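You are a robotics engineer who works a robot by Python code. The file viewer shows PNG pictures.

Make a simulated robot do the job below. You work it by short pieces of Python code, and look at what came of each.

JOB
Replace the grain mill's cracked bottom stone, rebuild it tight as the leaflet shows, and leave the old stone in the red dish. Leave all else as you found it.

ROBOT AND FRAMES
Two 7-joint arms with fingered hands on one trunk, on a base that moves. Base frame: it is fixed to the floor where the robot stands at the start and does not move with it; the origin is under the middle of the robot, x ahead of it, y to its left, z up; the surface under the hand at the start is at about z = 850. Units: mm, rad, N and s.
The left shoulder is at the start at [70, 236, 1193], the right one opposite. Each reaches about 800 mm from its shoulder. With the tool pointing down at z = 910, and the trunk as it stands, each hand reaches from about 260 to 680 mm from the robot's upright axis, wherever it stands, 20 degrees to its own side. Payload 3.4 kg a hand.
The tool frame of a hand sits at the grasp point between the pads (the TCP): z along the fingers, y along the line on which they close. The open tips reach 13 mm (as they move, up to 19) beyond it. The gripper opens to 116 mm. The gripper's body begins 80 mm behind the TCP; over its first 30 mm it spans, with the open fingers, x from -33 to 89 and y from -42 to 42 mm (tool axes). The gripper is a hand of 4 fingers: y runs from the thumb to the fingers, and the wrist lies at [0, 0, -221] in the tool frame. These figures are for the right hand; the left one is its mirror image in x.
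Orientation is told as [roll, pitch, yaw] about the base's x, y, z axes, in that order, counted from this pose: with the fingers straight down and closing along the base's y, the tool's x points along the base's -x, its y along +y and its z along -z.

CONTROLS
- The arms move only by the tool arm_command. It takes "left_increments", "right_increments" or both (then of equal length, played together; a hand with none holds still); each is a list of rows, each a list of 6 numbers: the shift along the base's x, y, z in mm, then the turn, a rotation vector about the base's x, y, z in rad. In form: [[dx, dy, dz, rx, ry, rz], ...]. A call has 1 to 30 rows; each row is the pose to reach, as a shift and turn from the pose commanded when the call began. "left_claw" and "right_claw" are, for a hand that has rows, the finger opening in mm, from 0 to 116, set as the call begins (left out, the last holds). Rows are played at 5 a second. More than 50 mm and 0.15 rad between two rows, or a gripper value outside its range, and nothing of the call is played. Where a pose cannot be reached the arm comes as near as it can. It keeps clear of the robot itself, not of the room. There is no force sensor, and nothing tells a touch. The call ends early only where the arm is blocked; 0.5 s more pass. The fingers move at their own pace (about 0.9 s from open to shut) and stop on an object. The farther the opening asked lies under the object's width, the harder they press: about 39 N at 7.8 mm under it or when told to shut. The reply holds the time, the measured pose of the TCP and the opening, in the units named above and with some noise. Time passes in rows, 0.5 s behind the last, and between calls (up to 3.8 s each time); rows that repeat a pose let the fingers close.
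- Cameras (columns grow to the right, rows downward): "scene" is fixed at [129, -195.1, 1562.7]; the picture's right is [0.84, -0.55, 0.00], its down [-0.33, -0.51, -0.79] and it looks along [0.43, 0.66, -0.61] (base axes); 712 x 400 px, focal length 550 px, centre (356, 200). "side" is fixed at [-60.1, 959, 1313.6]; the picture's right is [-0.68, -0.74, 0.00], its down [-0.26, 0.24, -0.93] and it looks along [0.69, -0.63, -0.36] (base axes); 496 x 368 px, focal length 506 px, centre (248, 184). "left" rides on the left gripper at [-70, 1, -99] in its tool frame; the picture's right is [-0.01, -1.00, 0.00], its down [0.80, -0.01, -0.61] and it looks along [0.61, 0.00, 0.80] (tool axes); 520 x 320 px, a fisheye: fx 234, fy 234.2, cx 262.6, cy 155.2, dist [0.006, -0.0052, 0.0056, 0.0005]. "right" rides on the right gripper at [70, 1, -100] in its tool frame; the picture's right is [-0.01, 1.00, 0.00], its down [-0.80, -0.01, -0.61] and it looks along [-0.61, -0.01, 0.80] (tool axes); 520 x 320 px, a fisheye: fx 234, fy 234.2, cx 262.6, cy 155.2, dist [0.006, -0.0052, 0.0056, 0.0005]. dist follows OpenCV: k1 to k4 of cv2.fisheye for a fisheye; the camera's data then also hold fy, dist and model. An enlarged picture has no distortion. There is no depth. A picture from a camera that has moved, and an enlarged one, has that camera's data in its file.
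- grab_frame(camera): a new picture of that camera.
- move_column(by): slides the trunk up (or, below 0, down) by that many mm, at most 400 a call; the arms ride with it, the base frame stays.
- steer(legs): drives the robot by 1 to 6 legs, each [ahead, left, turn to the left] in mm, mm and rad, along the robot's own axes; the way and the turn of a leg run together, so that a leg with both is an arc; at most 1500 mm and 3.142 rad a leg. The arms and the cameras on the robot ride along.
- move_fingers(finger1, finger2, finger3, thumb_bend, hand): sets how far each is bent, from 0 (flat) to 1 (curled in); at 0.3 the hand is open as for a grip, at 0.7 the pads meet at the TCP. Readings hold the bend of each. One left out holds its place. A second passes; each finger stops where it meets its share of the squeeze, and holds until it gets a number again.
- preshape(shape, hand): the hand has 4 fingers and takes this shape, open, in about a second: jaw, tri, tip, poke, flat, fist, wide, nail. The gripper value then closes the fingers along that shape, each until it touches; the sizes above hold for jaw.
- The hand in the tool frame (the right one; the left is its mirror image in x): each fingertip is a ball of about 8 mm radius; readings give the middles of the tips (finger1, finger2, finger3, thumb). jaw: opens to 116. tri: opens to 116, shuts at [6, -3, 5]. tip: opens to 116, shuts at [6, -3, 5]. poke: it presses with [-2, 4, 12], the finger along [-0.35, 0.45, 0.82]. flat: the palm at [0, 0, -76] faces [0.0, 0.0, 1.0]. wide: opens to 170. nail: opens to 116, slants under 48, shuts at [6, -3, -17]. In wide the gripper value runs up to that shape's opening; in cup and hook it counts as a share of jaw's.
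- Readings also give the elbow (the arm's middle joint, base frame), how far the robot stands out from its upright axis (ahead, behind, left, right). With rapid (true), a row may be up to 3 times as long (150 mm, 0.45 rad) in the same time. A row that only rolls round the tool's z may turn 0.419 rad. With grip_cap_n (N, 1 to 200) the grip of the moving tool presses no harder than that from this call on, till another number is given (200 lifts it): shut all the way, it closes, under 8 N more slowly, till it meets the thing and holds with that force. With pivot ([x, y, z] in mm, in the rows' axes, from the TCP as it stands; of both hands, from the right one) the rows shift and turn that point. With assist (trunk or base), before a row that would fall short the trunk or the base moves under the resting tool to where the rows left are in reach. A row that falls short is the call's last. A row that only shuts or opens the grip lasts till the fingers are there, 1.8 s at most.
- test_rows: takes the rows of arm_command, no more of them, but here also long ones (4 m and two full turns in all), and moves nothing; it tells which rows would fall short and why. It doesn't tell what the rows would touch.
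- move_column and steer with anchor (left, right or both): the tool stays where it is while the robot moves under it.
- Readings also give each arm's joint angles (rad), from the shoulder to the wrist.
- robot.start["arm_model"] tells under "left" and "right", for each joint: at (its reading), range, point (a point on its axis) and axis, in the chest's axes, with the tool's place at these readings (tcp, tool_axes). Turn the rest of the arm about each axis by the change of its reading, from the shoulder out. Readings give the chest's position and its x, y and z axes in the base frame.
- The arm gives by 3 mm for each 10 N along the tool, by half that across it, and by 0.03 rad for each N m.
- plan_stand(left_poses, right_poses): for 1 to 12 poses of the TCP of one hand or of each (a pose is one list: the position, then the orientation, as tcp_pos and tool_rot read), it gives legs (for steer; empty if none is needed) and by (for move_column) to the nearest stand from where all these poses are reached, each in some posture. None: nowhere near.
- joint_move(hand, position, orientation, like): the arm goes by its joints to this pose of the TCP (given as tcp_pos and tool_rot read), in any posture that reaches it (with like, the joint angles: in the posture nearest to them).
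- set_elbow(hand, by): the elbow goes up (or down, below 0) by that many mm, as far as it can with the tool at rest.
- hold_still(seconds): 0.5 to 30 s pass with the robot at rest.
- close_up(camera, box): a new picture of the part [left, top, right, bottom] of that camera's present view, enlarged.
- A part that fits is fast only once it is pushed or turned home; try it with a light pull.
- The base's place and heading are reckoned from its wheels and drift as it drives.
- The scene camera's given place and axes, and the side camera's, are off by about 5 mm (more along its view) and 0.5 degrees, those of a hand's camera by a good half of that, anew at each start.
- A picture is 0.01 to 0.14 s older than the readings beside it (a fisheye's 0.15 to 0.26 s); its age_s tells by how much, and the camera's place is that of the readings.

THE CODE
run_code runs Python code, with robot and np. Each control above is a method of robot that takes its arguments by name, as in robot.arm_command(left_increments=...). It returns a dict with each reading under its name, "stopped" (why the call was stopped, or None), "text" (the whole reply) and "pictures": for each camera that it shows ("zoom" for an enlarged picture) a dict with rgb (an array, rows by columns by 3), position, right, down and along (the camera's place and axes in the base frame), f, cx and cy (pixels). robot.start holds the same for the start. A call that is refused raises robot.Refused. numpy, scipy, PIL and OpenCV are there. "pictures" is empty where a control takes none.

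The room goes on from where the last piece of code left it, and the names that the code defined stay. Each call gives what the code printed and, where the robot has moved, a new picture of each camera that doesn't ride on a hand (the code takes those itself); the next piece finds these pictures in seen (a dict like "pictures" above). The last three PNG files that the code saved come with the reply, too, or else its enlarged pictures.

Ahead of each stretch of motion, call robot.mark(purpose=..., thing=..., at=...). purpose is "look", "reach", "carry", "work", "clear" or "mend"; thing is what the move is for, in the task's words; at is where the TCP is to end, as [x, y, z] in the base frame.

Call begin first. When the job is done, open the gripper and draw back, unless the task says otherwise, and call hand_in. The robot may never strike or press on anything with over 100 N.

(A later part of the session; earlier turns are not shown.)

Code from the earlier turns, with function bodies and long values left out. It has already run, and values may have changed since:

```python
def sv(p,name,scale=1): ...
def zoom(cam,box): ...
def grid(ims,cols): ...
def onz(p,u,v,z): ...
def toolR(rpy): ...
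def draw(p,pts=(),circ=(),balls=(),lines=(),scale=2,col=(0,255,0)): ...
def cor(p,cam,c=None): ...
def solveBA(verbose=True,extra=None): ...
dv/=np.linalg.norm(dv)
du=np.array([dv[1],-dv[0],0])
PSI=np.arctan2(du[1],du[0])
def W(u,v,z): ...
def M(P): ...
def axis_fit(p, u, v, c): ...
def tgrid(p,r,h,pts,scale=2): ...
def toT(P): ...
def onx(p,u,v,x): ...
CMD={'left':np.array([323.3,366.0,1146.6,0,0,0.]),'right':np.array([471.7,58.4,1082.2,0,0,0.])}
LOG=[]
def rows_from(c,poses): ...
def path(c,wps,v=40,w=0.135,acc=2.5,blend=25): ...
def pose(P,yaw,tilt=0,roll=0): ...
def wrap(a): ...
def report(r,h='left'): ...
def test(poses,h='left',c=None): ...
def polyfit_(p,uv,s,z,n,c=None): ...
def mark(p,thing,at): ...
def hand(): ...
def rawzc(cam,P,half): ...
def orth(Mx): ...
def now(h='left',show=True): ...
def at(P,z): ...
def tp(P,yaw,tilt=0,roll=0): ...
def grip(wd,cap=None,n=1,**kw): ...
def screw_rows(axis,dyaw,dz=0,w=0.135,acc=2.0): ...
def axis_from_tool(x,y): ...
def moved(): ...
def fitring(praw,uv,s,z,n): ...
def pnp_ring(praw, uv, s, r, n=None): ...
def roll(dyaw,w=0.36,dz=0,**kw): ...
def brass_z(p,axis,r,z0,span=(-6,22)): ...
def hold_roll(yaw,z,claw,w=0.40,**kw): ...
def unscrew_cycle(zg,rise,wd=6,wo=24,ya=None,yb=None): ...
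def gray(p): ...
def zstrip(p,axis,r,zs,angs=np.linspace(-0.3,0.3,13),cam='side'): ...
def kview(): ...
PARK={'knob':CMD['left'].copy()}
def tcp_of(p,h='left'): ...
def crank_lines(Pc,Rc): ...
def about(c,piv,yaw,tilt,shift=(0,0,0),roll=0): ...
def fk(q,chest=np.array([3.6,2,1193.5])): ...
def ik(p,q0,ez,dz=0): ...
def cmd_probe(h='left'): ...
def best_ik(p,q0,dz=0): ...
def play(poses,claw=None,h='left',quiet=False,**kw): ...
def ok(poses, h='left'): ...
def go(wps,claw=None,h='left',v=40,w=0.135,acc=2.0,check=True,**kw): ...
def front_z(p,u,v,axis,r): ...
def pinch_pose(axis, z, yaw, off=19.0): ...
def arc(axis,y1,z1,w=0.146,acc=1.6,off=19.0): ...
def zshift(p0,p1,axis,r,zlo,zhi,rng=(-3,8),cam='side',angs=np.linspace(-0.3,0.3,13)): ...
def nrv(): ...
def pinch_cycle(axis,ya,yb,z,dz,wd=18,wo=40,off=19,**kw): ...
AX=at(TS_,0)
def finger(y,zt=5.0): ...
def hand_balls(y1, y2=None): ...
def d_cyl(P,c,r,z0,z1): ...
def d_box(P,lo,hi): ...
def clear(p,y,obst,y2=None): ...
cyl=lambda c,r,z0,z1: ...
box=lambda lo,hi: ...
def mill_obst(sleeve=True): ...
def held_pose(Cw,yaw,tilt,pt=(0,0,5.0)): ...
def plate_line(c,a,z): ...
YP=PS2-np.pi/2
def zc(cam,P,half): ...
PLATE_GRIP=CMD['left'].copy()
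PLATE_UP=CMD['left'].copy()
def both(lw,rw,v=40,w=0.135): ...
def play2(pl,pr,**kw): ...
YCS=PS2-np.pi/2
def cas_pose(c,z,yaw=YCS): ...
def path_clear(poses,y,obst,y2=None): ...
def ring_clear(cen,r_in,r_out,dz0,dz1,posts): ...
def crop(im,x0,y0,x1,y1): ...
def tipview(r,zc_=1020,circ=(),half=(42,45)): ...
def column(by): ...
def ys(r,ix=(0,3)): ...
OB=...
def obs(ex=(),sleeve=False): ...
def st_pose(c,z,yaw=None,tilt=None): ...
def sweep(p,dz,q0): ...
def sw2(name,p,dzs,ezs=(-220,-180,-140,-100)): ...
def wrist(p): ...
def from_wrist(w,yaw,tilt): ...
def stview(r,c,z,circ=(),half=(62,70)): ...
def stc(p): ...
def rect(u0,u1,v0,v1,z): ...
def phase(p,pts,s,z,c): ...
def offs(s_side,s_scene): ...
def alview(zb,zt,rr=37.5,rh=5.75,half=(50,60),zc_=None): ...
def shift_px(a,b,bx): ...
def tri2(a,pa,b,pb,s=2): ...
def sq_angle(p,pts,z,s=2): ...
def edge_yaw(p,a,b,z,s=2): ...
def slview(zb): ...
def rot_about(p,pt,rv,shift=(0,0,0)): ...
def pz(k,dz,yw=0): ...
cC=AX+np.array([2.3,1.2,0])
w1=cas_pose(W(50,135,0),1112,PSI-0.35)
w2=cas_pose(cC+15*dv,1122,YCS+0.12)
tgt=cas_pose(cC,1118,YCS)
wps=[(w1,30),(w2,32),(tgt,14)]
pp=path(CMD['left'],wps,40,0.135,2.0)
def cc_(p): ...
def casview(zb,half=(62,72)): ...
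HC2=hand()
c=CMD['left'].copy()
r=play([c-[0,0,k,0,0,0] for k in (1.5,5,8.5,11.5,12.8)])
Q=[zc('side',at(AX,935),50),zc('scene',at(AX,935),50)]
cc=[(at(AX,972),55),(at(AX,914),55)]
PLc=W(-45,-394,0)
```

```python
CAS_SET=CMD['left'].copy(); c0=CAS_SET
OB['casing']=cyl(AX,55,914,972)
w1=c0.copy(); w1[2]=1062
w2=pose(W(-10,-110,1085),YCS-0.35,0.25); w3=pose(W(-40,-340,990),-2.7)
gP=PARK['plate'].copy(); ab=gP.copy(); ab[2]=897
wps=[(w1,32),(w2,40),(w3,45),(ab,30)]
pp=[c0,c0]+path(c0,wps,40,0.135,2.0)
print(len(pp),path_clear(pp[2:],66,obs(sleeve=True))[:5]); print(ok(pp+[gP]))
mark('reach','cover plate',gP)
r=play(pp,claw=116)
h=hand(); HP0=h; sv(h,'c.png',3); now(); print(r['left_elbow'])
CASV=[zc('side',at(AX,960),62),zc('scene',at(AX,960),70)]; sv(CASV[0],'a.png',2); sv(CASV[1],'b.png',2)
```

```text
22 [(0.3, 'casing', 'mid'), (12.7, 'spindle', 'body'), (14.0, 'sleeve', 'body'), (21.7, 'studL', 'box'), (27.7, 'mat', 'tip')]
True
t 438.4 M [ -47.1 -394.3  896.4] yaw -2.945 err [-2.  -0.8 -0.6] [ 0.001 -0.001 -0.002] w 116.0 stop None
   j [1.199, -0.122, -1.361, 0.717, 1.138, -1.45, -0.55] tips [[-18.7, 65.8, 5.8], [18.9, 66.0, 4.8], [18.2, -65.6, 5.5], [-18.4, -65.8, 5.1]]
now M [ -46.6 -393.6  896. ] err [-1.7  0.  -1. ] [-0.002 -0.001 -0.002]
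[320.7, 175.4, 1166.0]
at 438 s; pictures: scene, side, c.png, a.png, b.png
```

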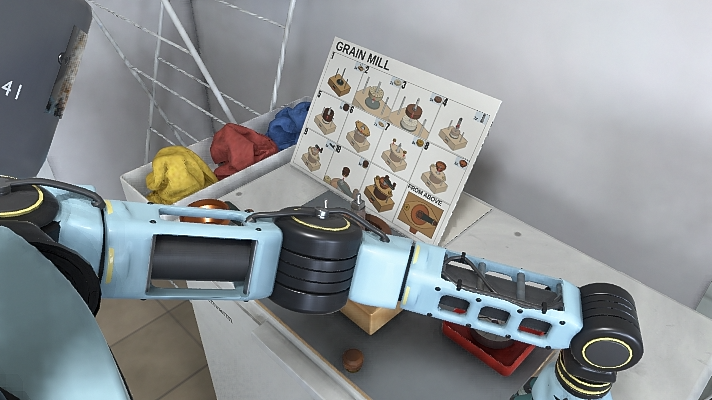

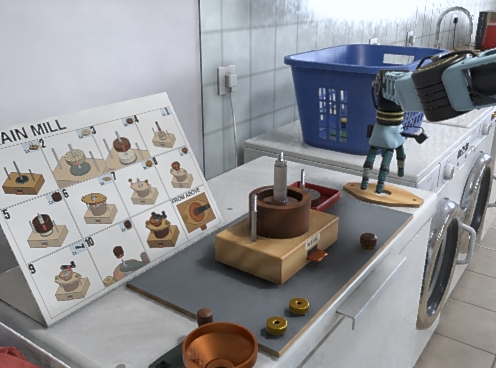

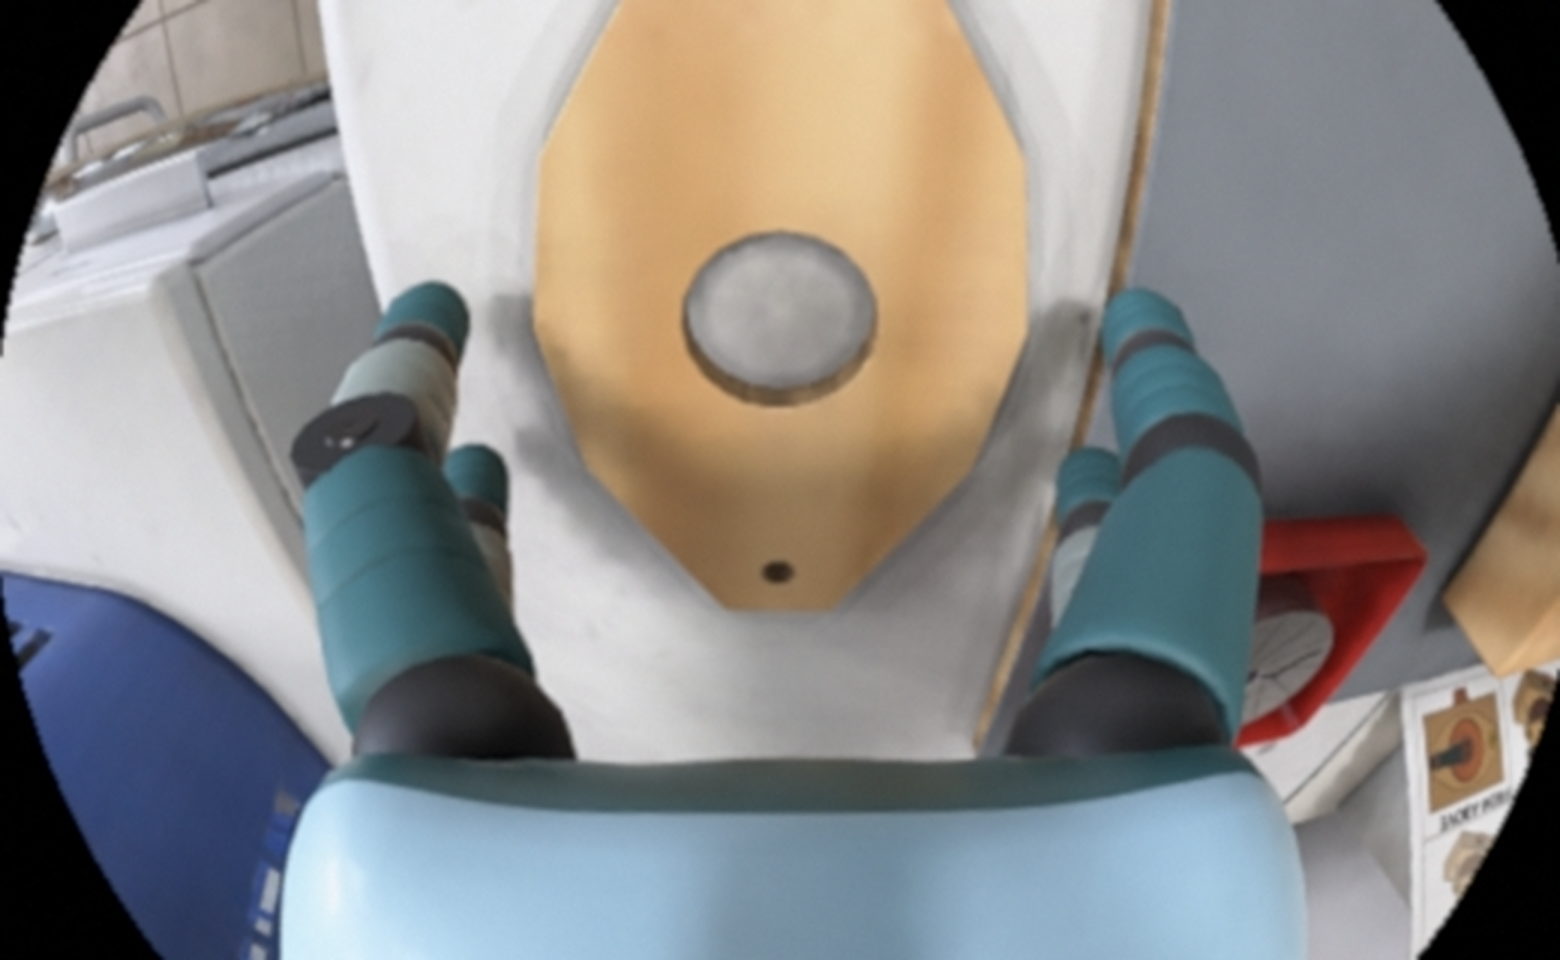

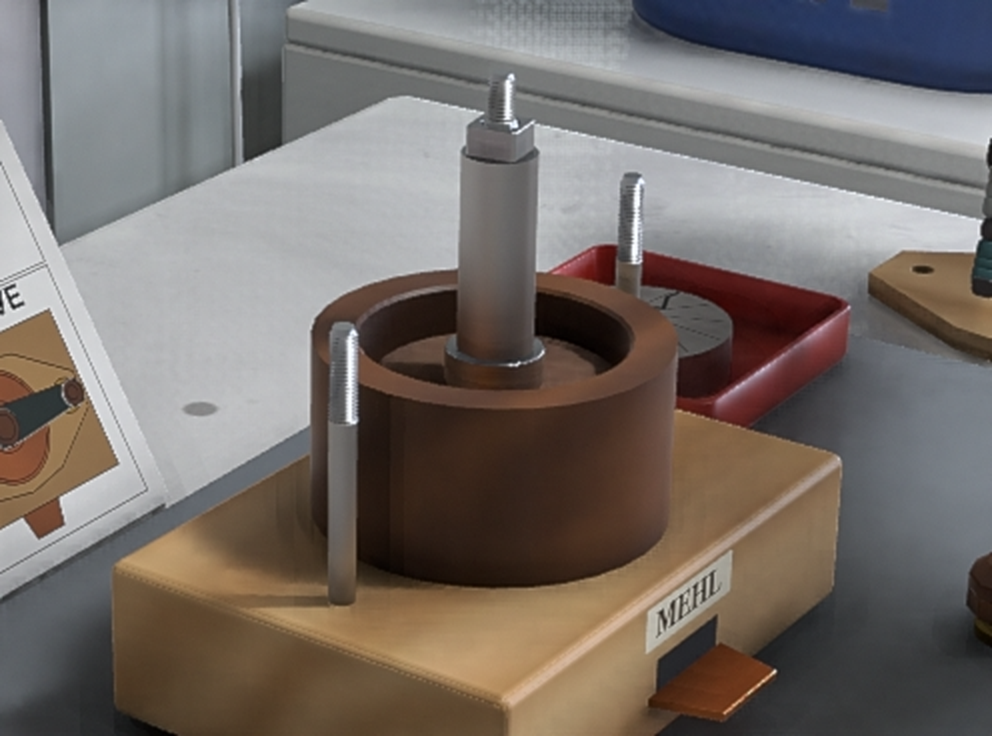

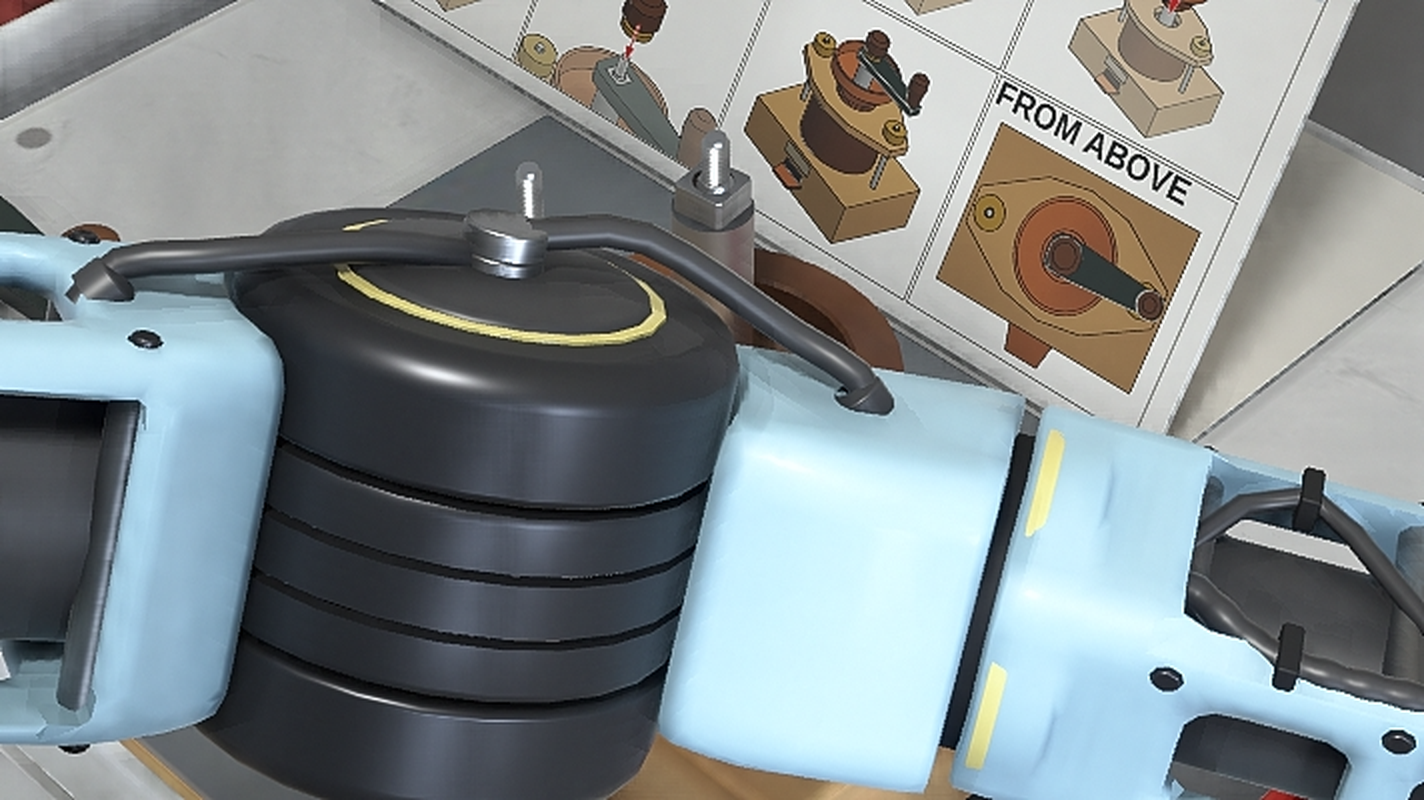

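```python
hc=cor(HP0,'left')
pc=onz(hc,780/3,319/3,860.7); ph=onz(hc,778/3,572/3,860.7); e1=onz(hc,535/3,330/3,860.7); e2=onz(hc,1027/3,330/3,860.7)
Pn,Rn=tcp_of(HP0)
print('centre tool',(Rn.T@(pc-Pn)).round(1),'hole tool',(Rn.T@(ph-Pn)).round(1),(Rn.T@(e1-Pn)).round(1),(Rn.T@(e2-Pn)).round(1))
print(M(pc).round(1))
```

```text
centre tool [-3.6  1.2 35.3] hole tool [74.4  1.5 35.4] [-1.9 57.  35.4] [ -2.7 -54.9  35.2]
[ -50.2 -394.8  860.7]
at 438 s; pictures: none, as the robot has not moved
```

```python
g=gP.copy(); g[:3]+=toolR(g[3:])@np.array([-2.5,0.7,0]); g[2]=865.3
r=go([(g,13)])
r=play([g]*4,claw=0,grip_cap_n=24)
HP1=hand(); t=np.array(r['left_fingertips']); print(t[:,1]); assert 55<(t[0,1]-t[3,1])/2<61
PL_PICK=g.copy()
mark('carry','cover plate',PLATE_GRIP)
up=g.copy(); up[2]+=28
r=go([(up,12)])
HP2=hand()
sv({'rgb':grid([draw(x,scale=1.5) for x in (HP1,HP2)],2)},'c.png'); now()
sv(zc('side',at(PLc,880),80),'a.png',2)
```

```text
t 439.8 M [ -50.2 -395.3  865.4] yaw -2.945 err [-2.5 -1.2  0.1] [ 0.001  0.001 -0.002] w 116.0 stop None
   j [1.155, -0.176, -1.372, 0.606, 1.115, -1.382, -0.592] tips [[-18.7, 65.8, 5.8], [18.9, 66.0, 4.8], [18.2, -65.6, 5.5], [-18.4, -65.8, 5.1]]
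t 441.3 M [ -50.2 -395.4  865.6] yaw -2.945 err [-2.5 -1.3  0.3] [-0.001  0.001 -0.002] w 103.3 stop None
   j [1.155, -0.175, -1.372, 0.607, 1.115, -1.382, -0.592] tips [[-18.7, 58.7, 4.4], [19.5, 59.4, 4.7], [19.0, -57.7, 5.2], [-19.2, -57.7, 4.5]]
[ 58.7  59.4 -57.7 -57.7]
t 442.9 M [ -49.2 -396.7  892.1] yaw -2.945 err [-1.2 -2.4 -1.2] [ 0.001  0.001 -0.002] w 3.1 stop None
   j [1.187, -0.122, -1.349, 0.726, 1.119, -1.454, -0.543] tips [[-19.1, 5.9, 6.0], [18.6, 9.1, 5.3], [19.1, -8.7, 5.3], [-17.8, -12.5, 5.4]]
now M [ -49.3 -395.1  893.8] err [-1.6 -0.8  0.5] [-0.002 -0.001 -0.002]
at 443 s; pictures: scene, side, c.png, a.png
```

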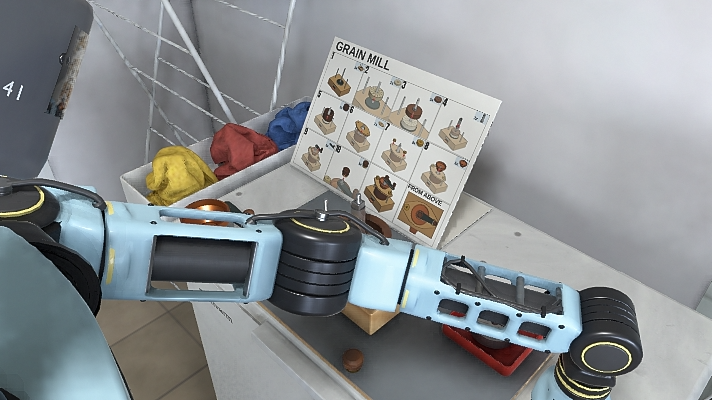

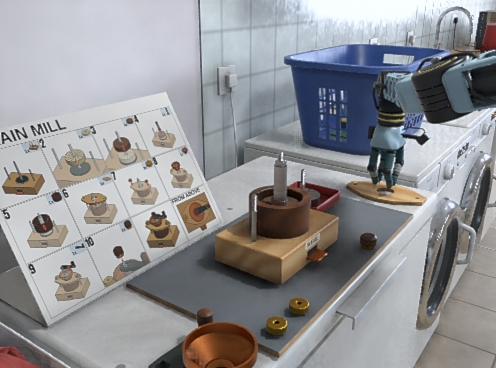

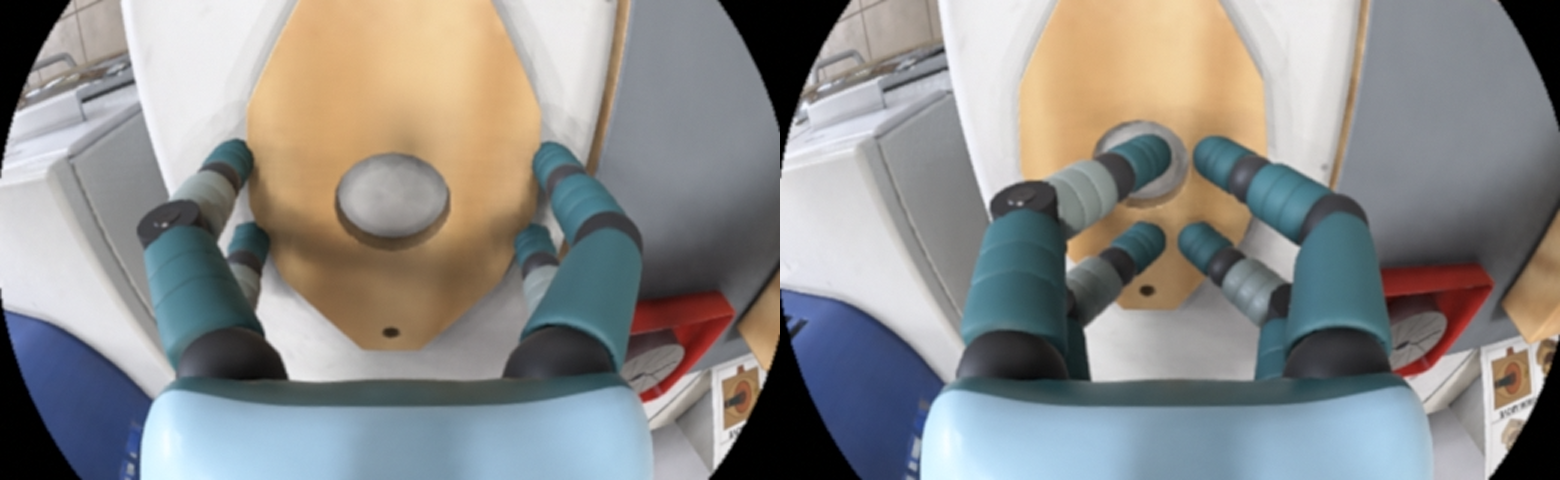

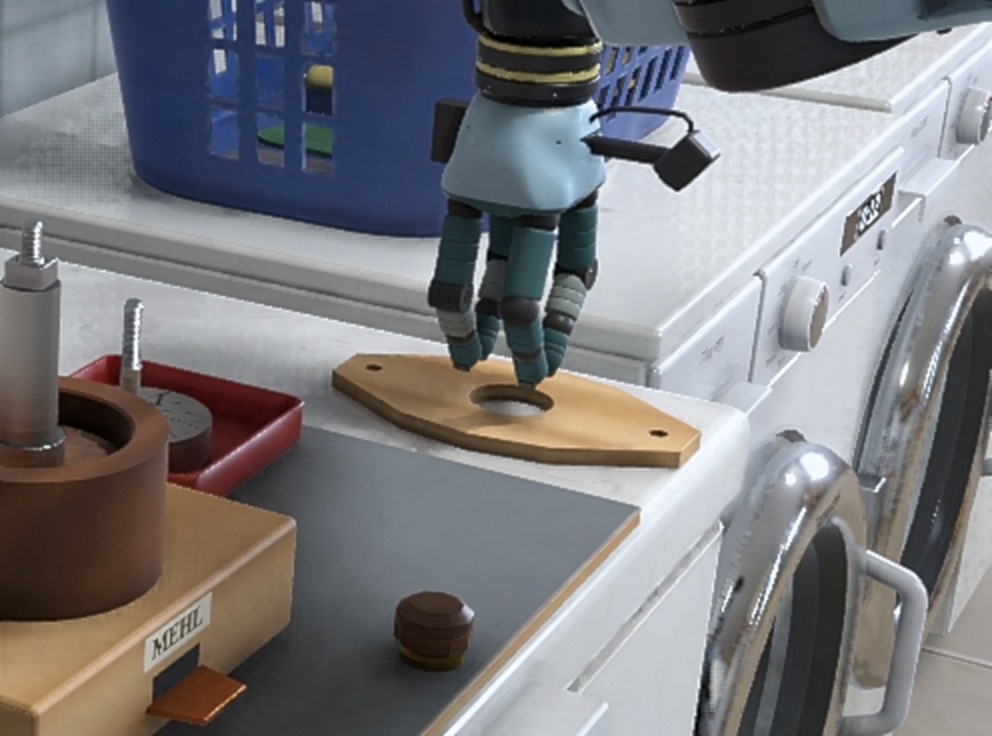

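```python
for c_,hh,rr in LOG:
    if hh=='left' and 254<rr['clock']<267: print(rr['clock'],c_[2],rr['left_tcp_pos'][2],[t[2] for t in rr['left_fingertips']])
hc=cor(HP2,'left'); Pn,Rn=tcp_of(HP2)
Zs=zc('side',at(PLc,860),55); Zh=cor(zoom('left',[150,20,370,240]),'left')
sv(Zs,'a.png',2); sv(Zh,'c.png',2)
```

```text
254.8 984.6 984.7 [4.8, 4.7, 4.7, 5.0]
256.1 984.6 984.1 [5.6, 6.4, 4.7, 4.2]
258.7 1082.0 1083.4 [5.6, 6.4, 4.7, 4.2]
264.3 871.0 868.7 [5.6, 5.2, 6.1, 4.2]
265.7 864.8 864.1 [5.6, 5.2, 6.1, 4.2]
266.9 864.8 864.5 [5.5, 5.0, 4.0, 5.7]
at 443 s; pictures: a.png, c.png
```

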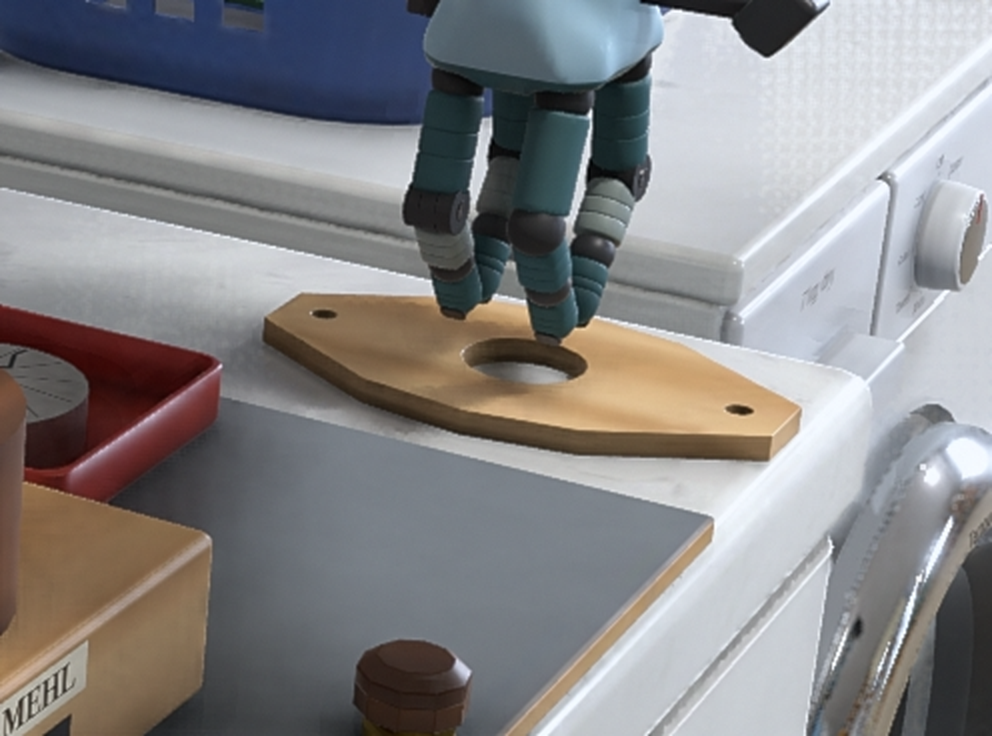

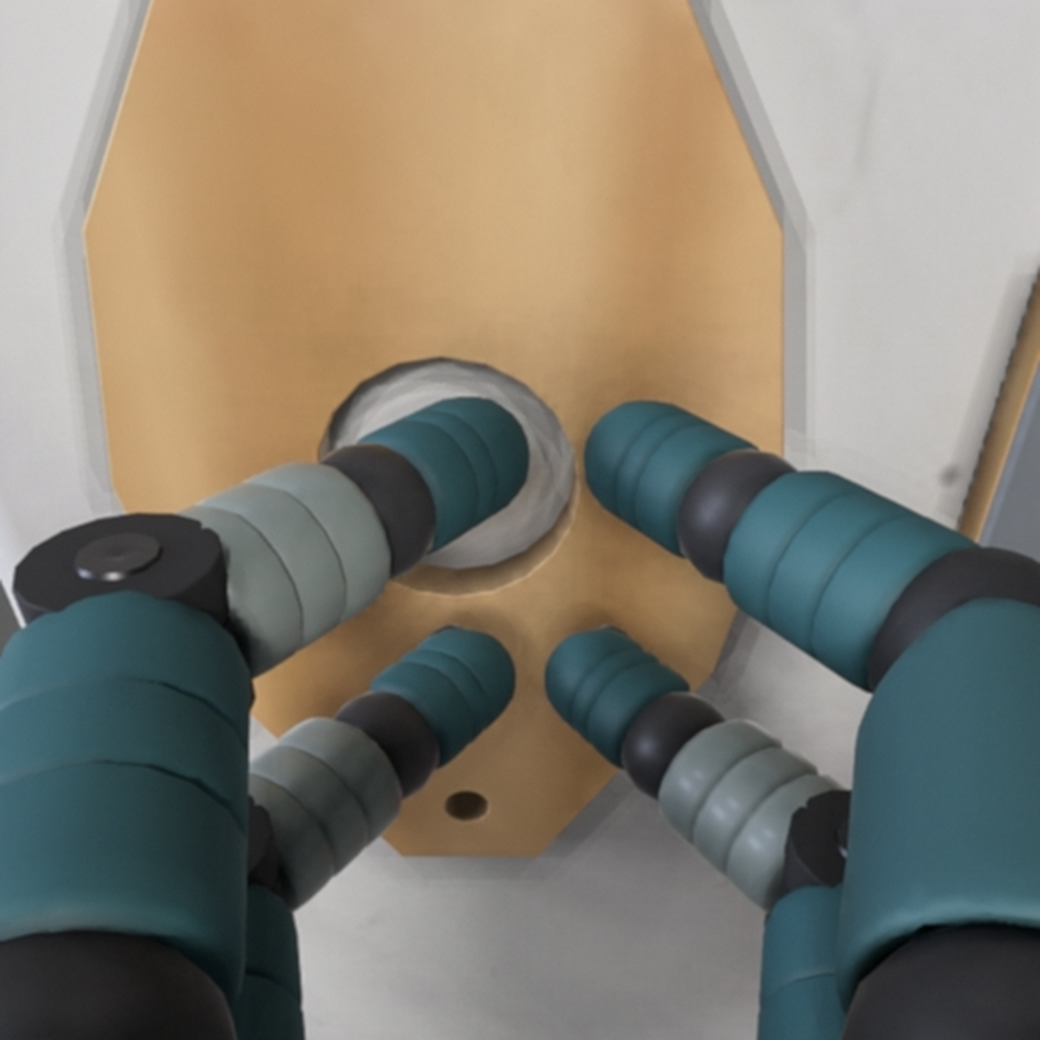

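```python
zt=861.5
pc=onz(Zh,449/2,476/2,zt); ph=onz(Zh,466/2,805/2,zt); s1=onz(Zs,323/2,314/2,zt); s2=onz(Zs,739/2,409/2,zt)
print('hand',M(pc).round(1),M(ph).round(1),'side',M(s1).round(1),M(s2).round(1),M((s1+s2)/2).round(1))
ct=Rn.T@(pc-Pn); print('tool',ct.round(1),(Rn.T@(ph-Pn)).round(1))
a1=np.arctan2(*(pc-ph)[1::-1]); a2=np.arctan2(*(s2-s1)[1::-1]); print(a1,a2,CMD['left'][5])
yw=(a1+a2)/2
g=CMD['left'].copy(); g[:3]+=toolR(g[3:])@np.array([ct[0],ct[1]-0.4,0]); g[5]=yw
ab=g.copy(); ab[2]=888; g[2]=860.5
mark('mend','cover plate',g)
c0=CMD['left'].copy()
pp=[c0]+path(c0,[(ab,6)],40,0.135,1.0)+[ab]
r=play(pp,claw=116)
HP3=hand(); sv(HP3,'c.png',3); now()
```

```text
hand [ -52.6 -408.6  861.5] [  25.6 -410.3  861.5] side [  27.3 -405.5  861.5] [-128.3 -404.2  861.5] [ -50.5 -404.9  861.5]
tool [-3.  13.6 32.3] [75.2 13.6 32.3]
-2.947256031167548 -2.934572709514262 -2.9454584452404973
t 445.3 M [ -53.3 -408.6  888. ] yaw -2.941 err [-2.3 -1.4  0. ] [ 0.001 -0.001 -0.006] w 115.2 stop None
   j [1.19, -0.204, -1.349, 0.606, 1.114, -1.426, -0.574] tips [[-18.9, 67.8, 5.0], [18.8, 65.6, 5.5], [19.5, -65.9, 4.3], [-18.8, -66.4, 3.5]]
now M [ -52.7 -409.6  887.1] err [-1.5 -2.2 -0.9] [-0.001 -0.002 -0.006]
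at 445 s; pictures: scene, side, c.png
```

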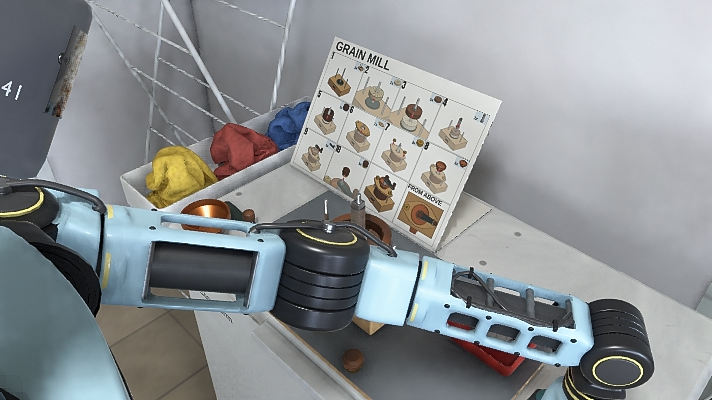

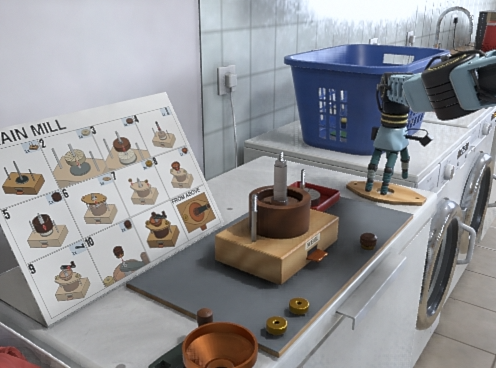

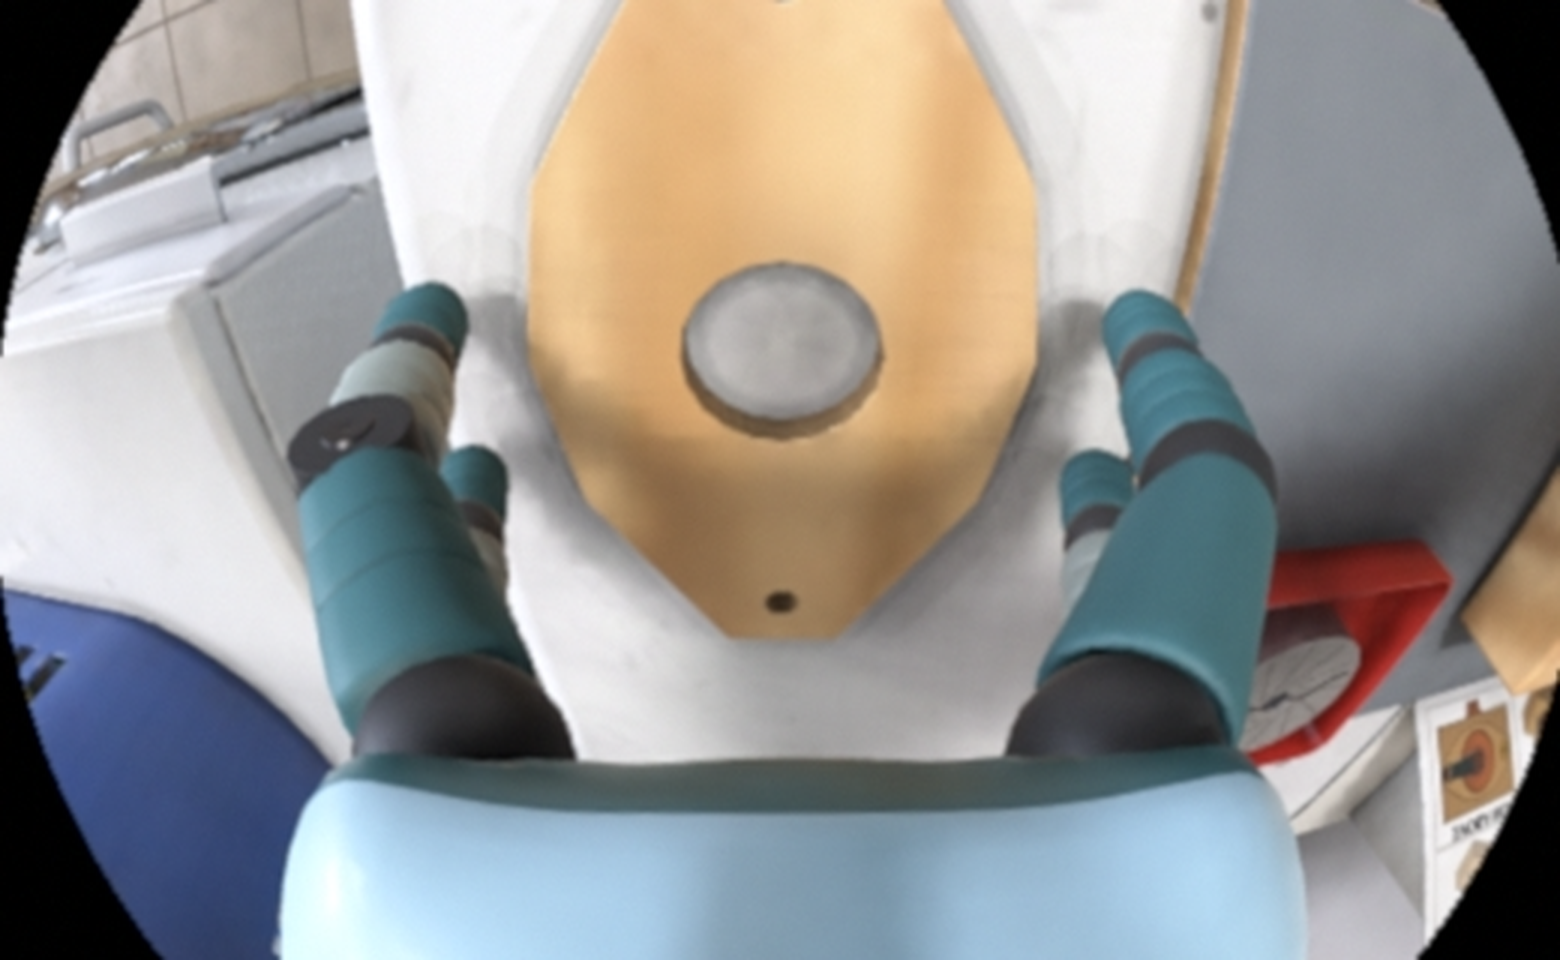

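```python
r=go([(g,10)])
r=play([g]*5,claw=0,grip_cap_n=22)
HP4=hand(); t=np.array(r['left_fingertips']); print(t[:,1],t[:,2])
sv({'rgb':grid([draw(x,scale=1.5) for x in (HP1,HP4)],2)},'c.png'); now()
sv(zc('side',at(pc,860),45),'a.png',2)
```

```text
t 446.9 M [ -51.7 -410.1  862. ] yaw -2.941 err [-0.4 -2.5  1.5] [-0.001 -0.001 -0.006] w 115.2 stop None
   j [1.192, -0.293, -1.431, 0.414, 1.194, -1.335, -0.649] tips [[-18.8, 65.7, 3.8], [18.8, 65.6, 5.5], [19.0, -67.3, 4.5], [-17.9, -67.3, 4.7]]
t 448.2 M [ -52.7 -410.2  861. ] yaw -2.941 err [-1.3 -2.8  0.5] [ 0.003 -0.001 -0.006] w 99.3 stop None
   j [1.192, -0.291, -1.433, 0.419, 1.192, -1.337, -0.646] tips [[-18.7, 59.1, 4.5], [18.2, 59.9, 4.9], [19.0, -58.7, 4.4], [-19.0, -58.5, 3.5]]
[ 59.1  59.9 -58.7 -58.5] [4.5 4.9 4.4 3.5]
now M [ -51.  -410.   861.3] err [ 0.3 -2.2  0.8] [ 0.001 -0.004 -0.007]
at 448 s; pictures: scene, side, c.png, a.png
```

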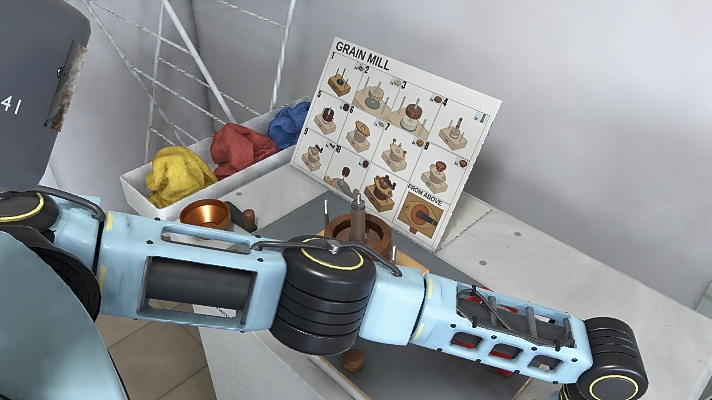

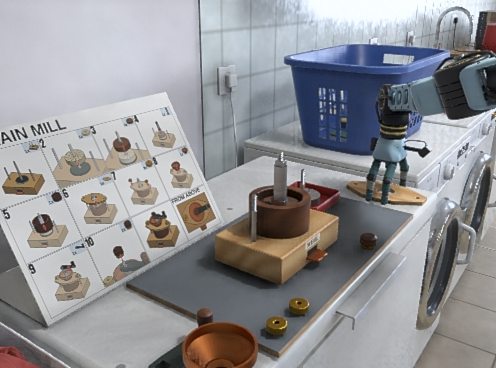

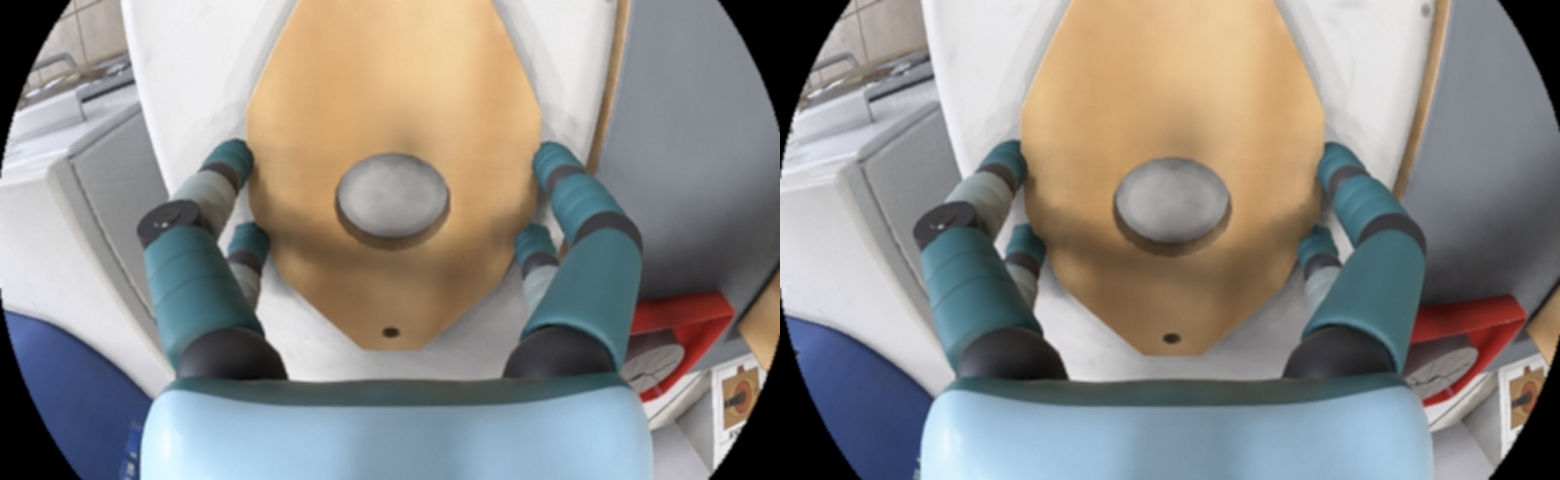

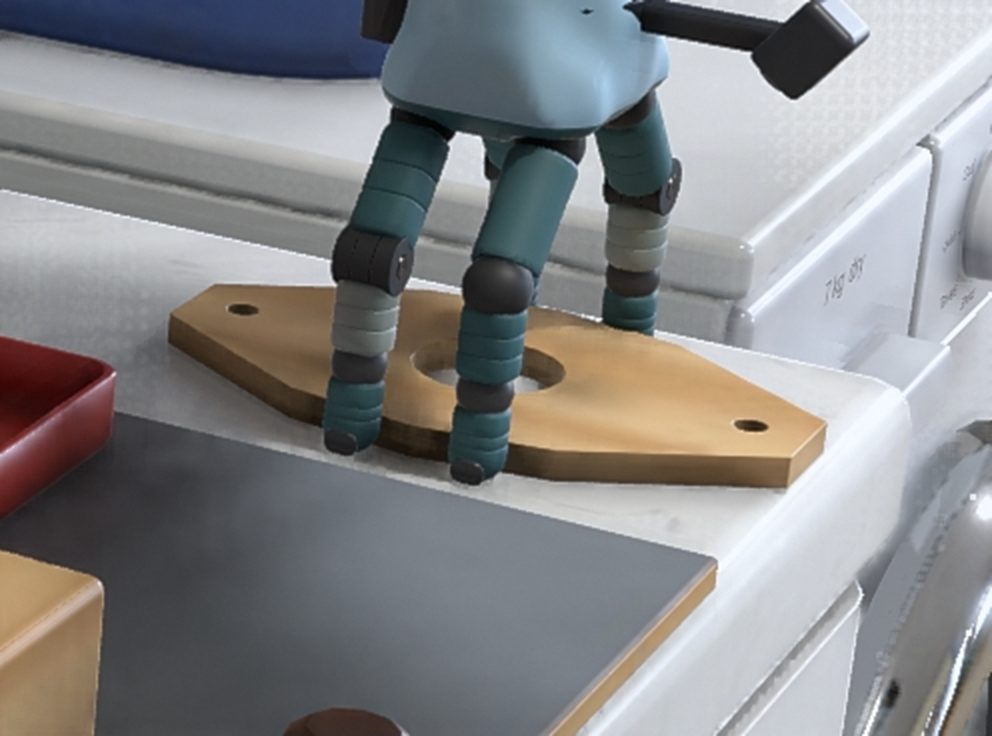

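```python
PL_PICK=g.copy()
mark('carry','cover plate',PLATE_GRIP)
up=g.copy(); up[2]+=26
r=go([(up,9)])
HP5=hand()
sv({'rgb':grid([draw(x,scale=1.5) for x in (HP4,HP5)],2)},'c.png'); now()
print([shift_px(HP4,HP5,b) for b in ((215,98,310,178),(235,205,290,245))])
sv(zc('side',at(pc,880),45),'a.png',2)
```

```text
t 449.8 M [ -52.5 -410.4  886.4] yaw -2.941 err [-1.1 -3.  -0.1] [ 0.001  0.001 -0.006] w 99.3 stop None
   j [1.218, -0.199, -1.415, 0.614, 1.187, -1.412, -0.56] tips [[-18.7, 59.1, 4.5], [18.2, 59.9, 4.9], [19.0, -58.7, 4.4], [-19.0, -58.5, 3.5]]
now M [ -53.4 -408.4  886.2] err [-2.4 -1.1 -0.3] [-0.002  0.001 -0.004]
[(-0.5, -0.75, 0.81), (-0.25, -0.5, 0.98)]
at 450 s; pictures: scene, side, c.png, a.png
```

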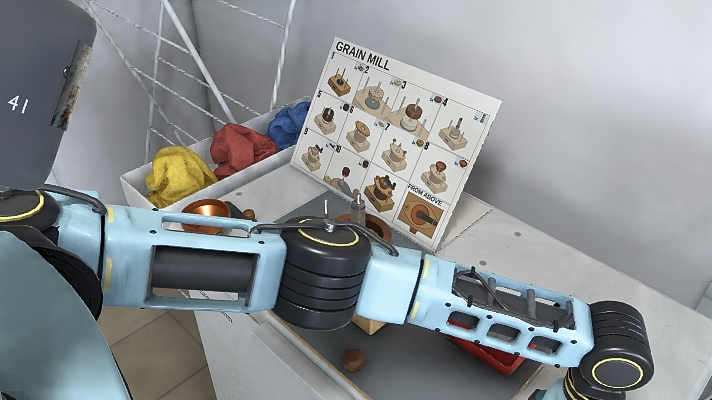

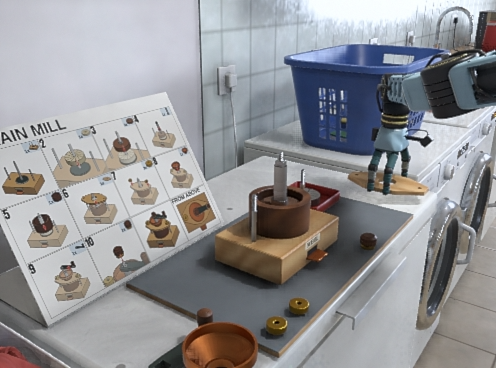

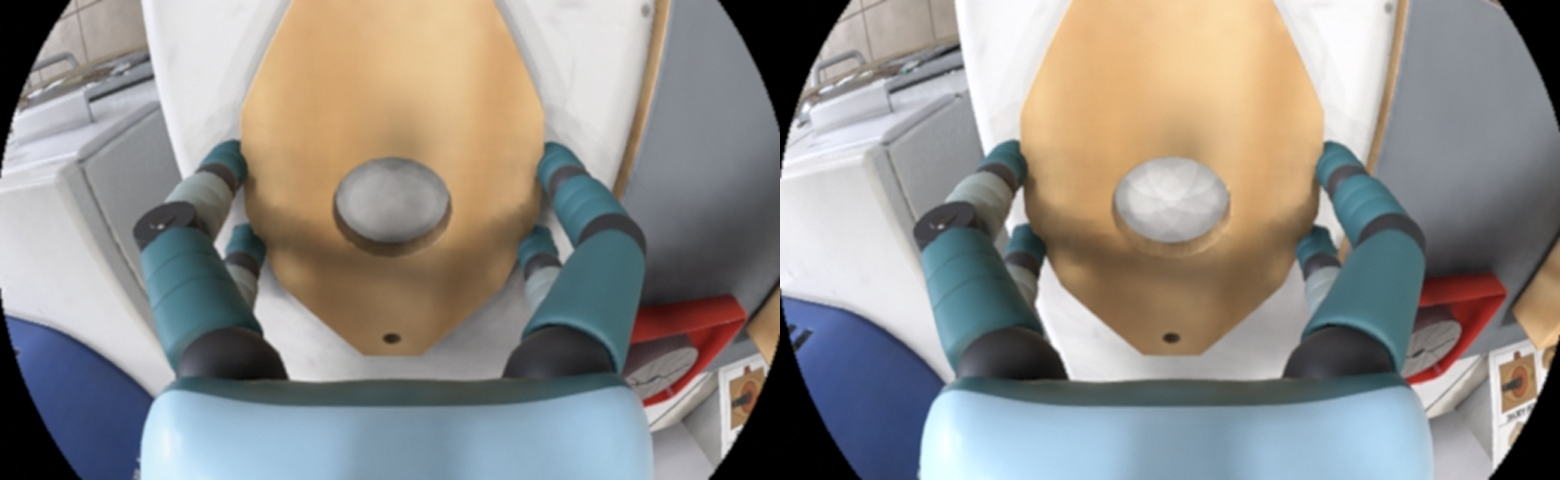

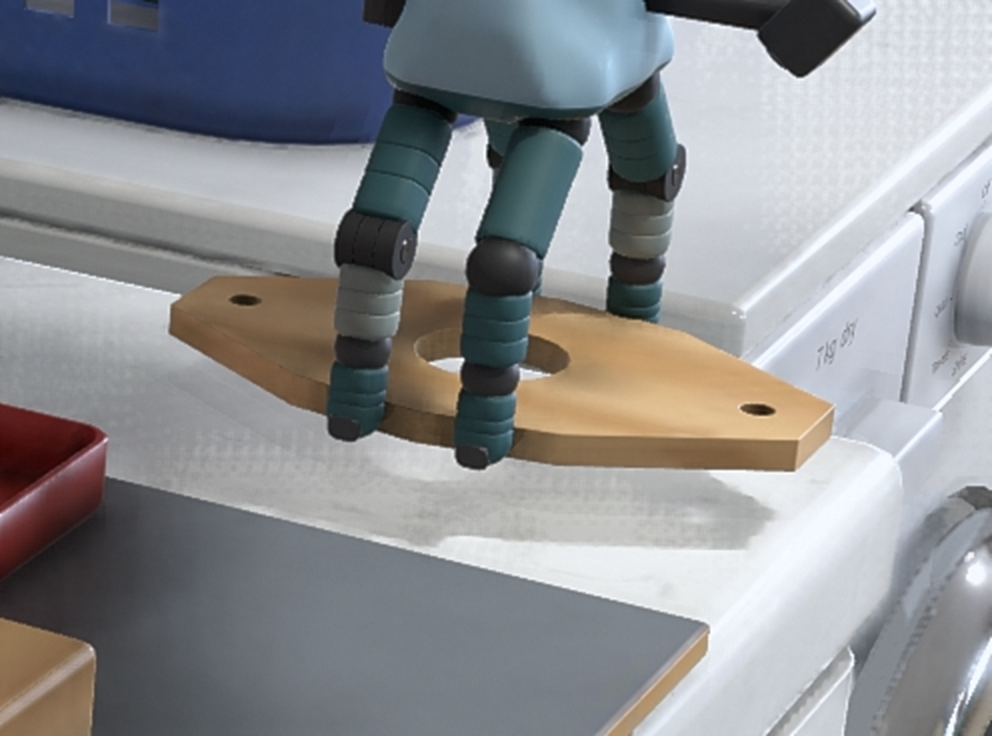

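```python
sv(robot.grab_frame(camera='scene')['pictures']['scene'],'a.png',2)
sv(robot.grab_frame(camera='side')['pictures']['side'],'b.png',2)
```

```text
at 450 s; pictures: a.png, b.png
```

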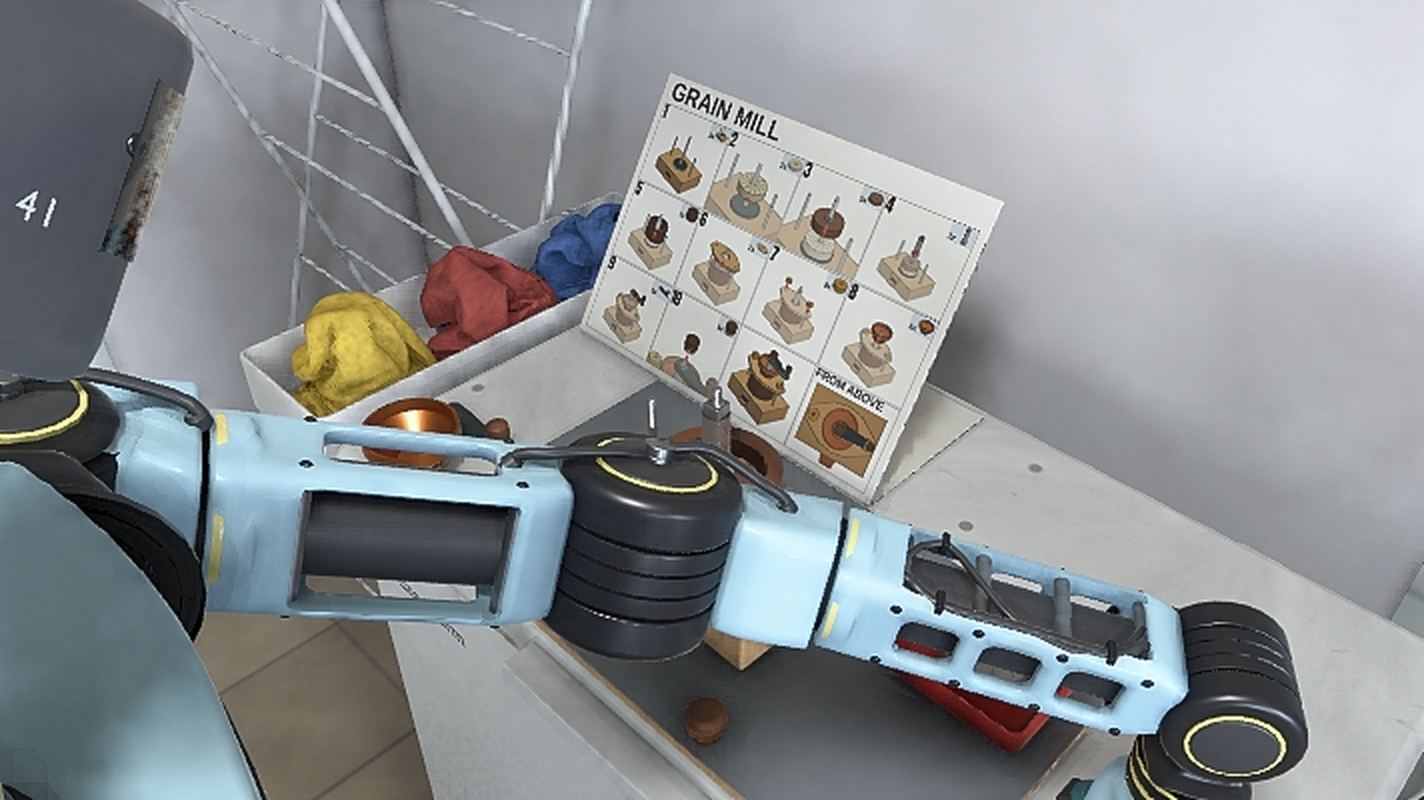

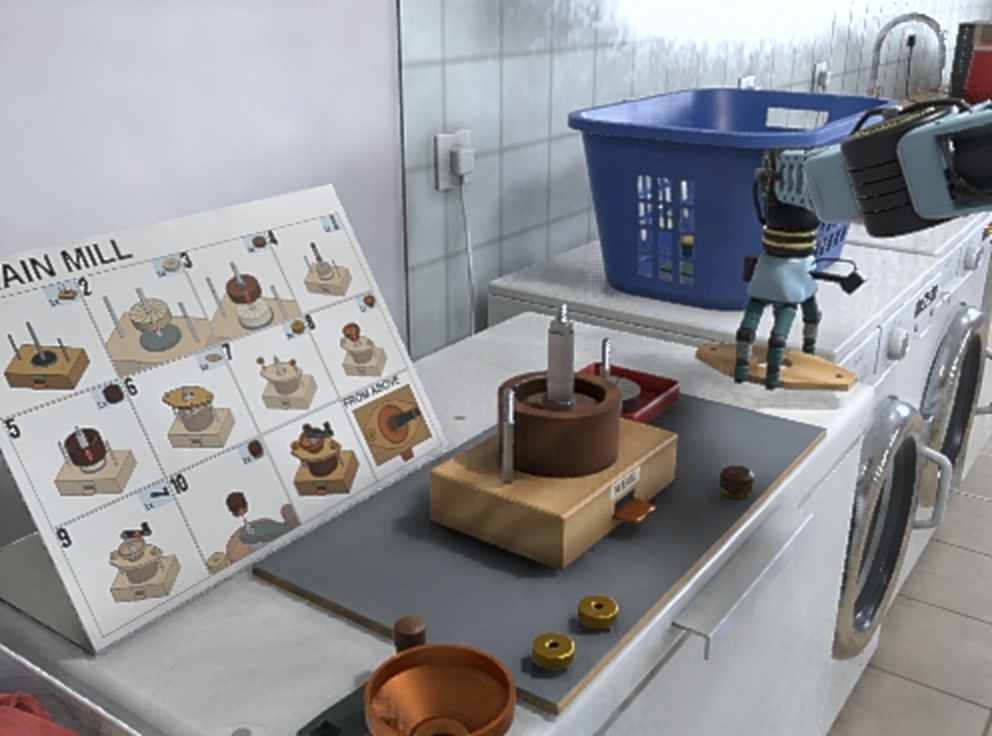

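```python
c=CMD['left'].copy()
print(M(c[:3]), M(PLATE_UP[:3]))
w1=c.copy(); w1[2]=1000; w1[1]+=25; w1[0]-=8
w2=pose(W(-30,-200,1085),-2.2)
tgt=pose(at(AX+np.array([2.3,1.2,0]),1082),YP)
pp=path(c,[w1,w2,tgt])
print(len(pp),ok(pp))
for p in pp: print(M(p[:3]).round(0),p[5].round(2))
```

```text
[ -50.783 -407.763  886.5  ] [  -1.947   -0.705 1082.   ]
18 True
[ -51. -406.  893.] -2.94
[ -51. -401.  914.] -2.94
[ -52. -394.  948.] -2.94
[ -52. -381.  981.] -2.92
[ -50. -361. 1006.] -2.85
[ -47. -332. 1023.] -2.74
[ -43. -300. 1038.] -2.61
[ -39. -269. 1053.] -2.48
[ -35. -238. 1067.] -2.35
[ -31. -207. 1078.] -2.23
[ -26. -175. 1084.] -2.1
[ -22. -145. 1084.] -1.97
[ -17. -114. 1084.] -1.84
[ -12.  -83. 1083.] -1.71
[  -8.  -52. 1083.] -1.59
[  -3.  -23. 1082.] -1.47
[  -1.   -6. 1082.] -1.4
[   0.   -0. 1082.] -1.37
at 450 s; pictures: scene, side
```

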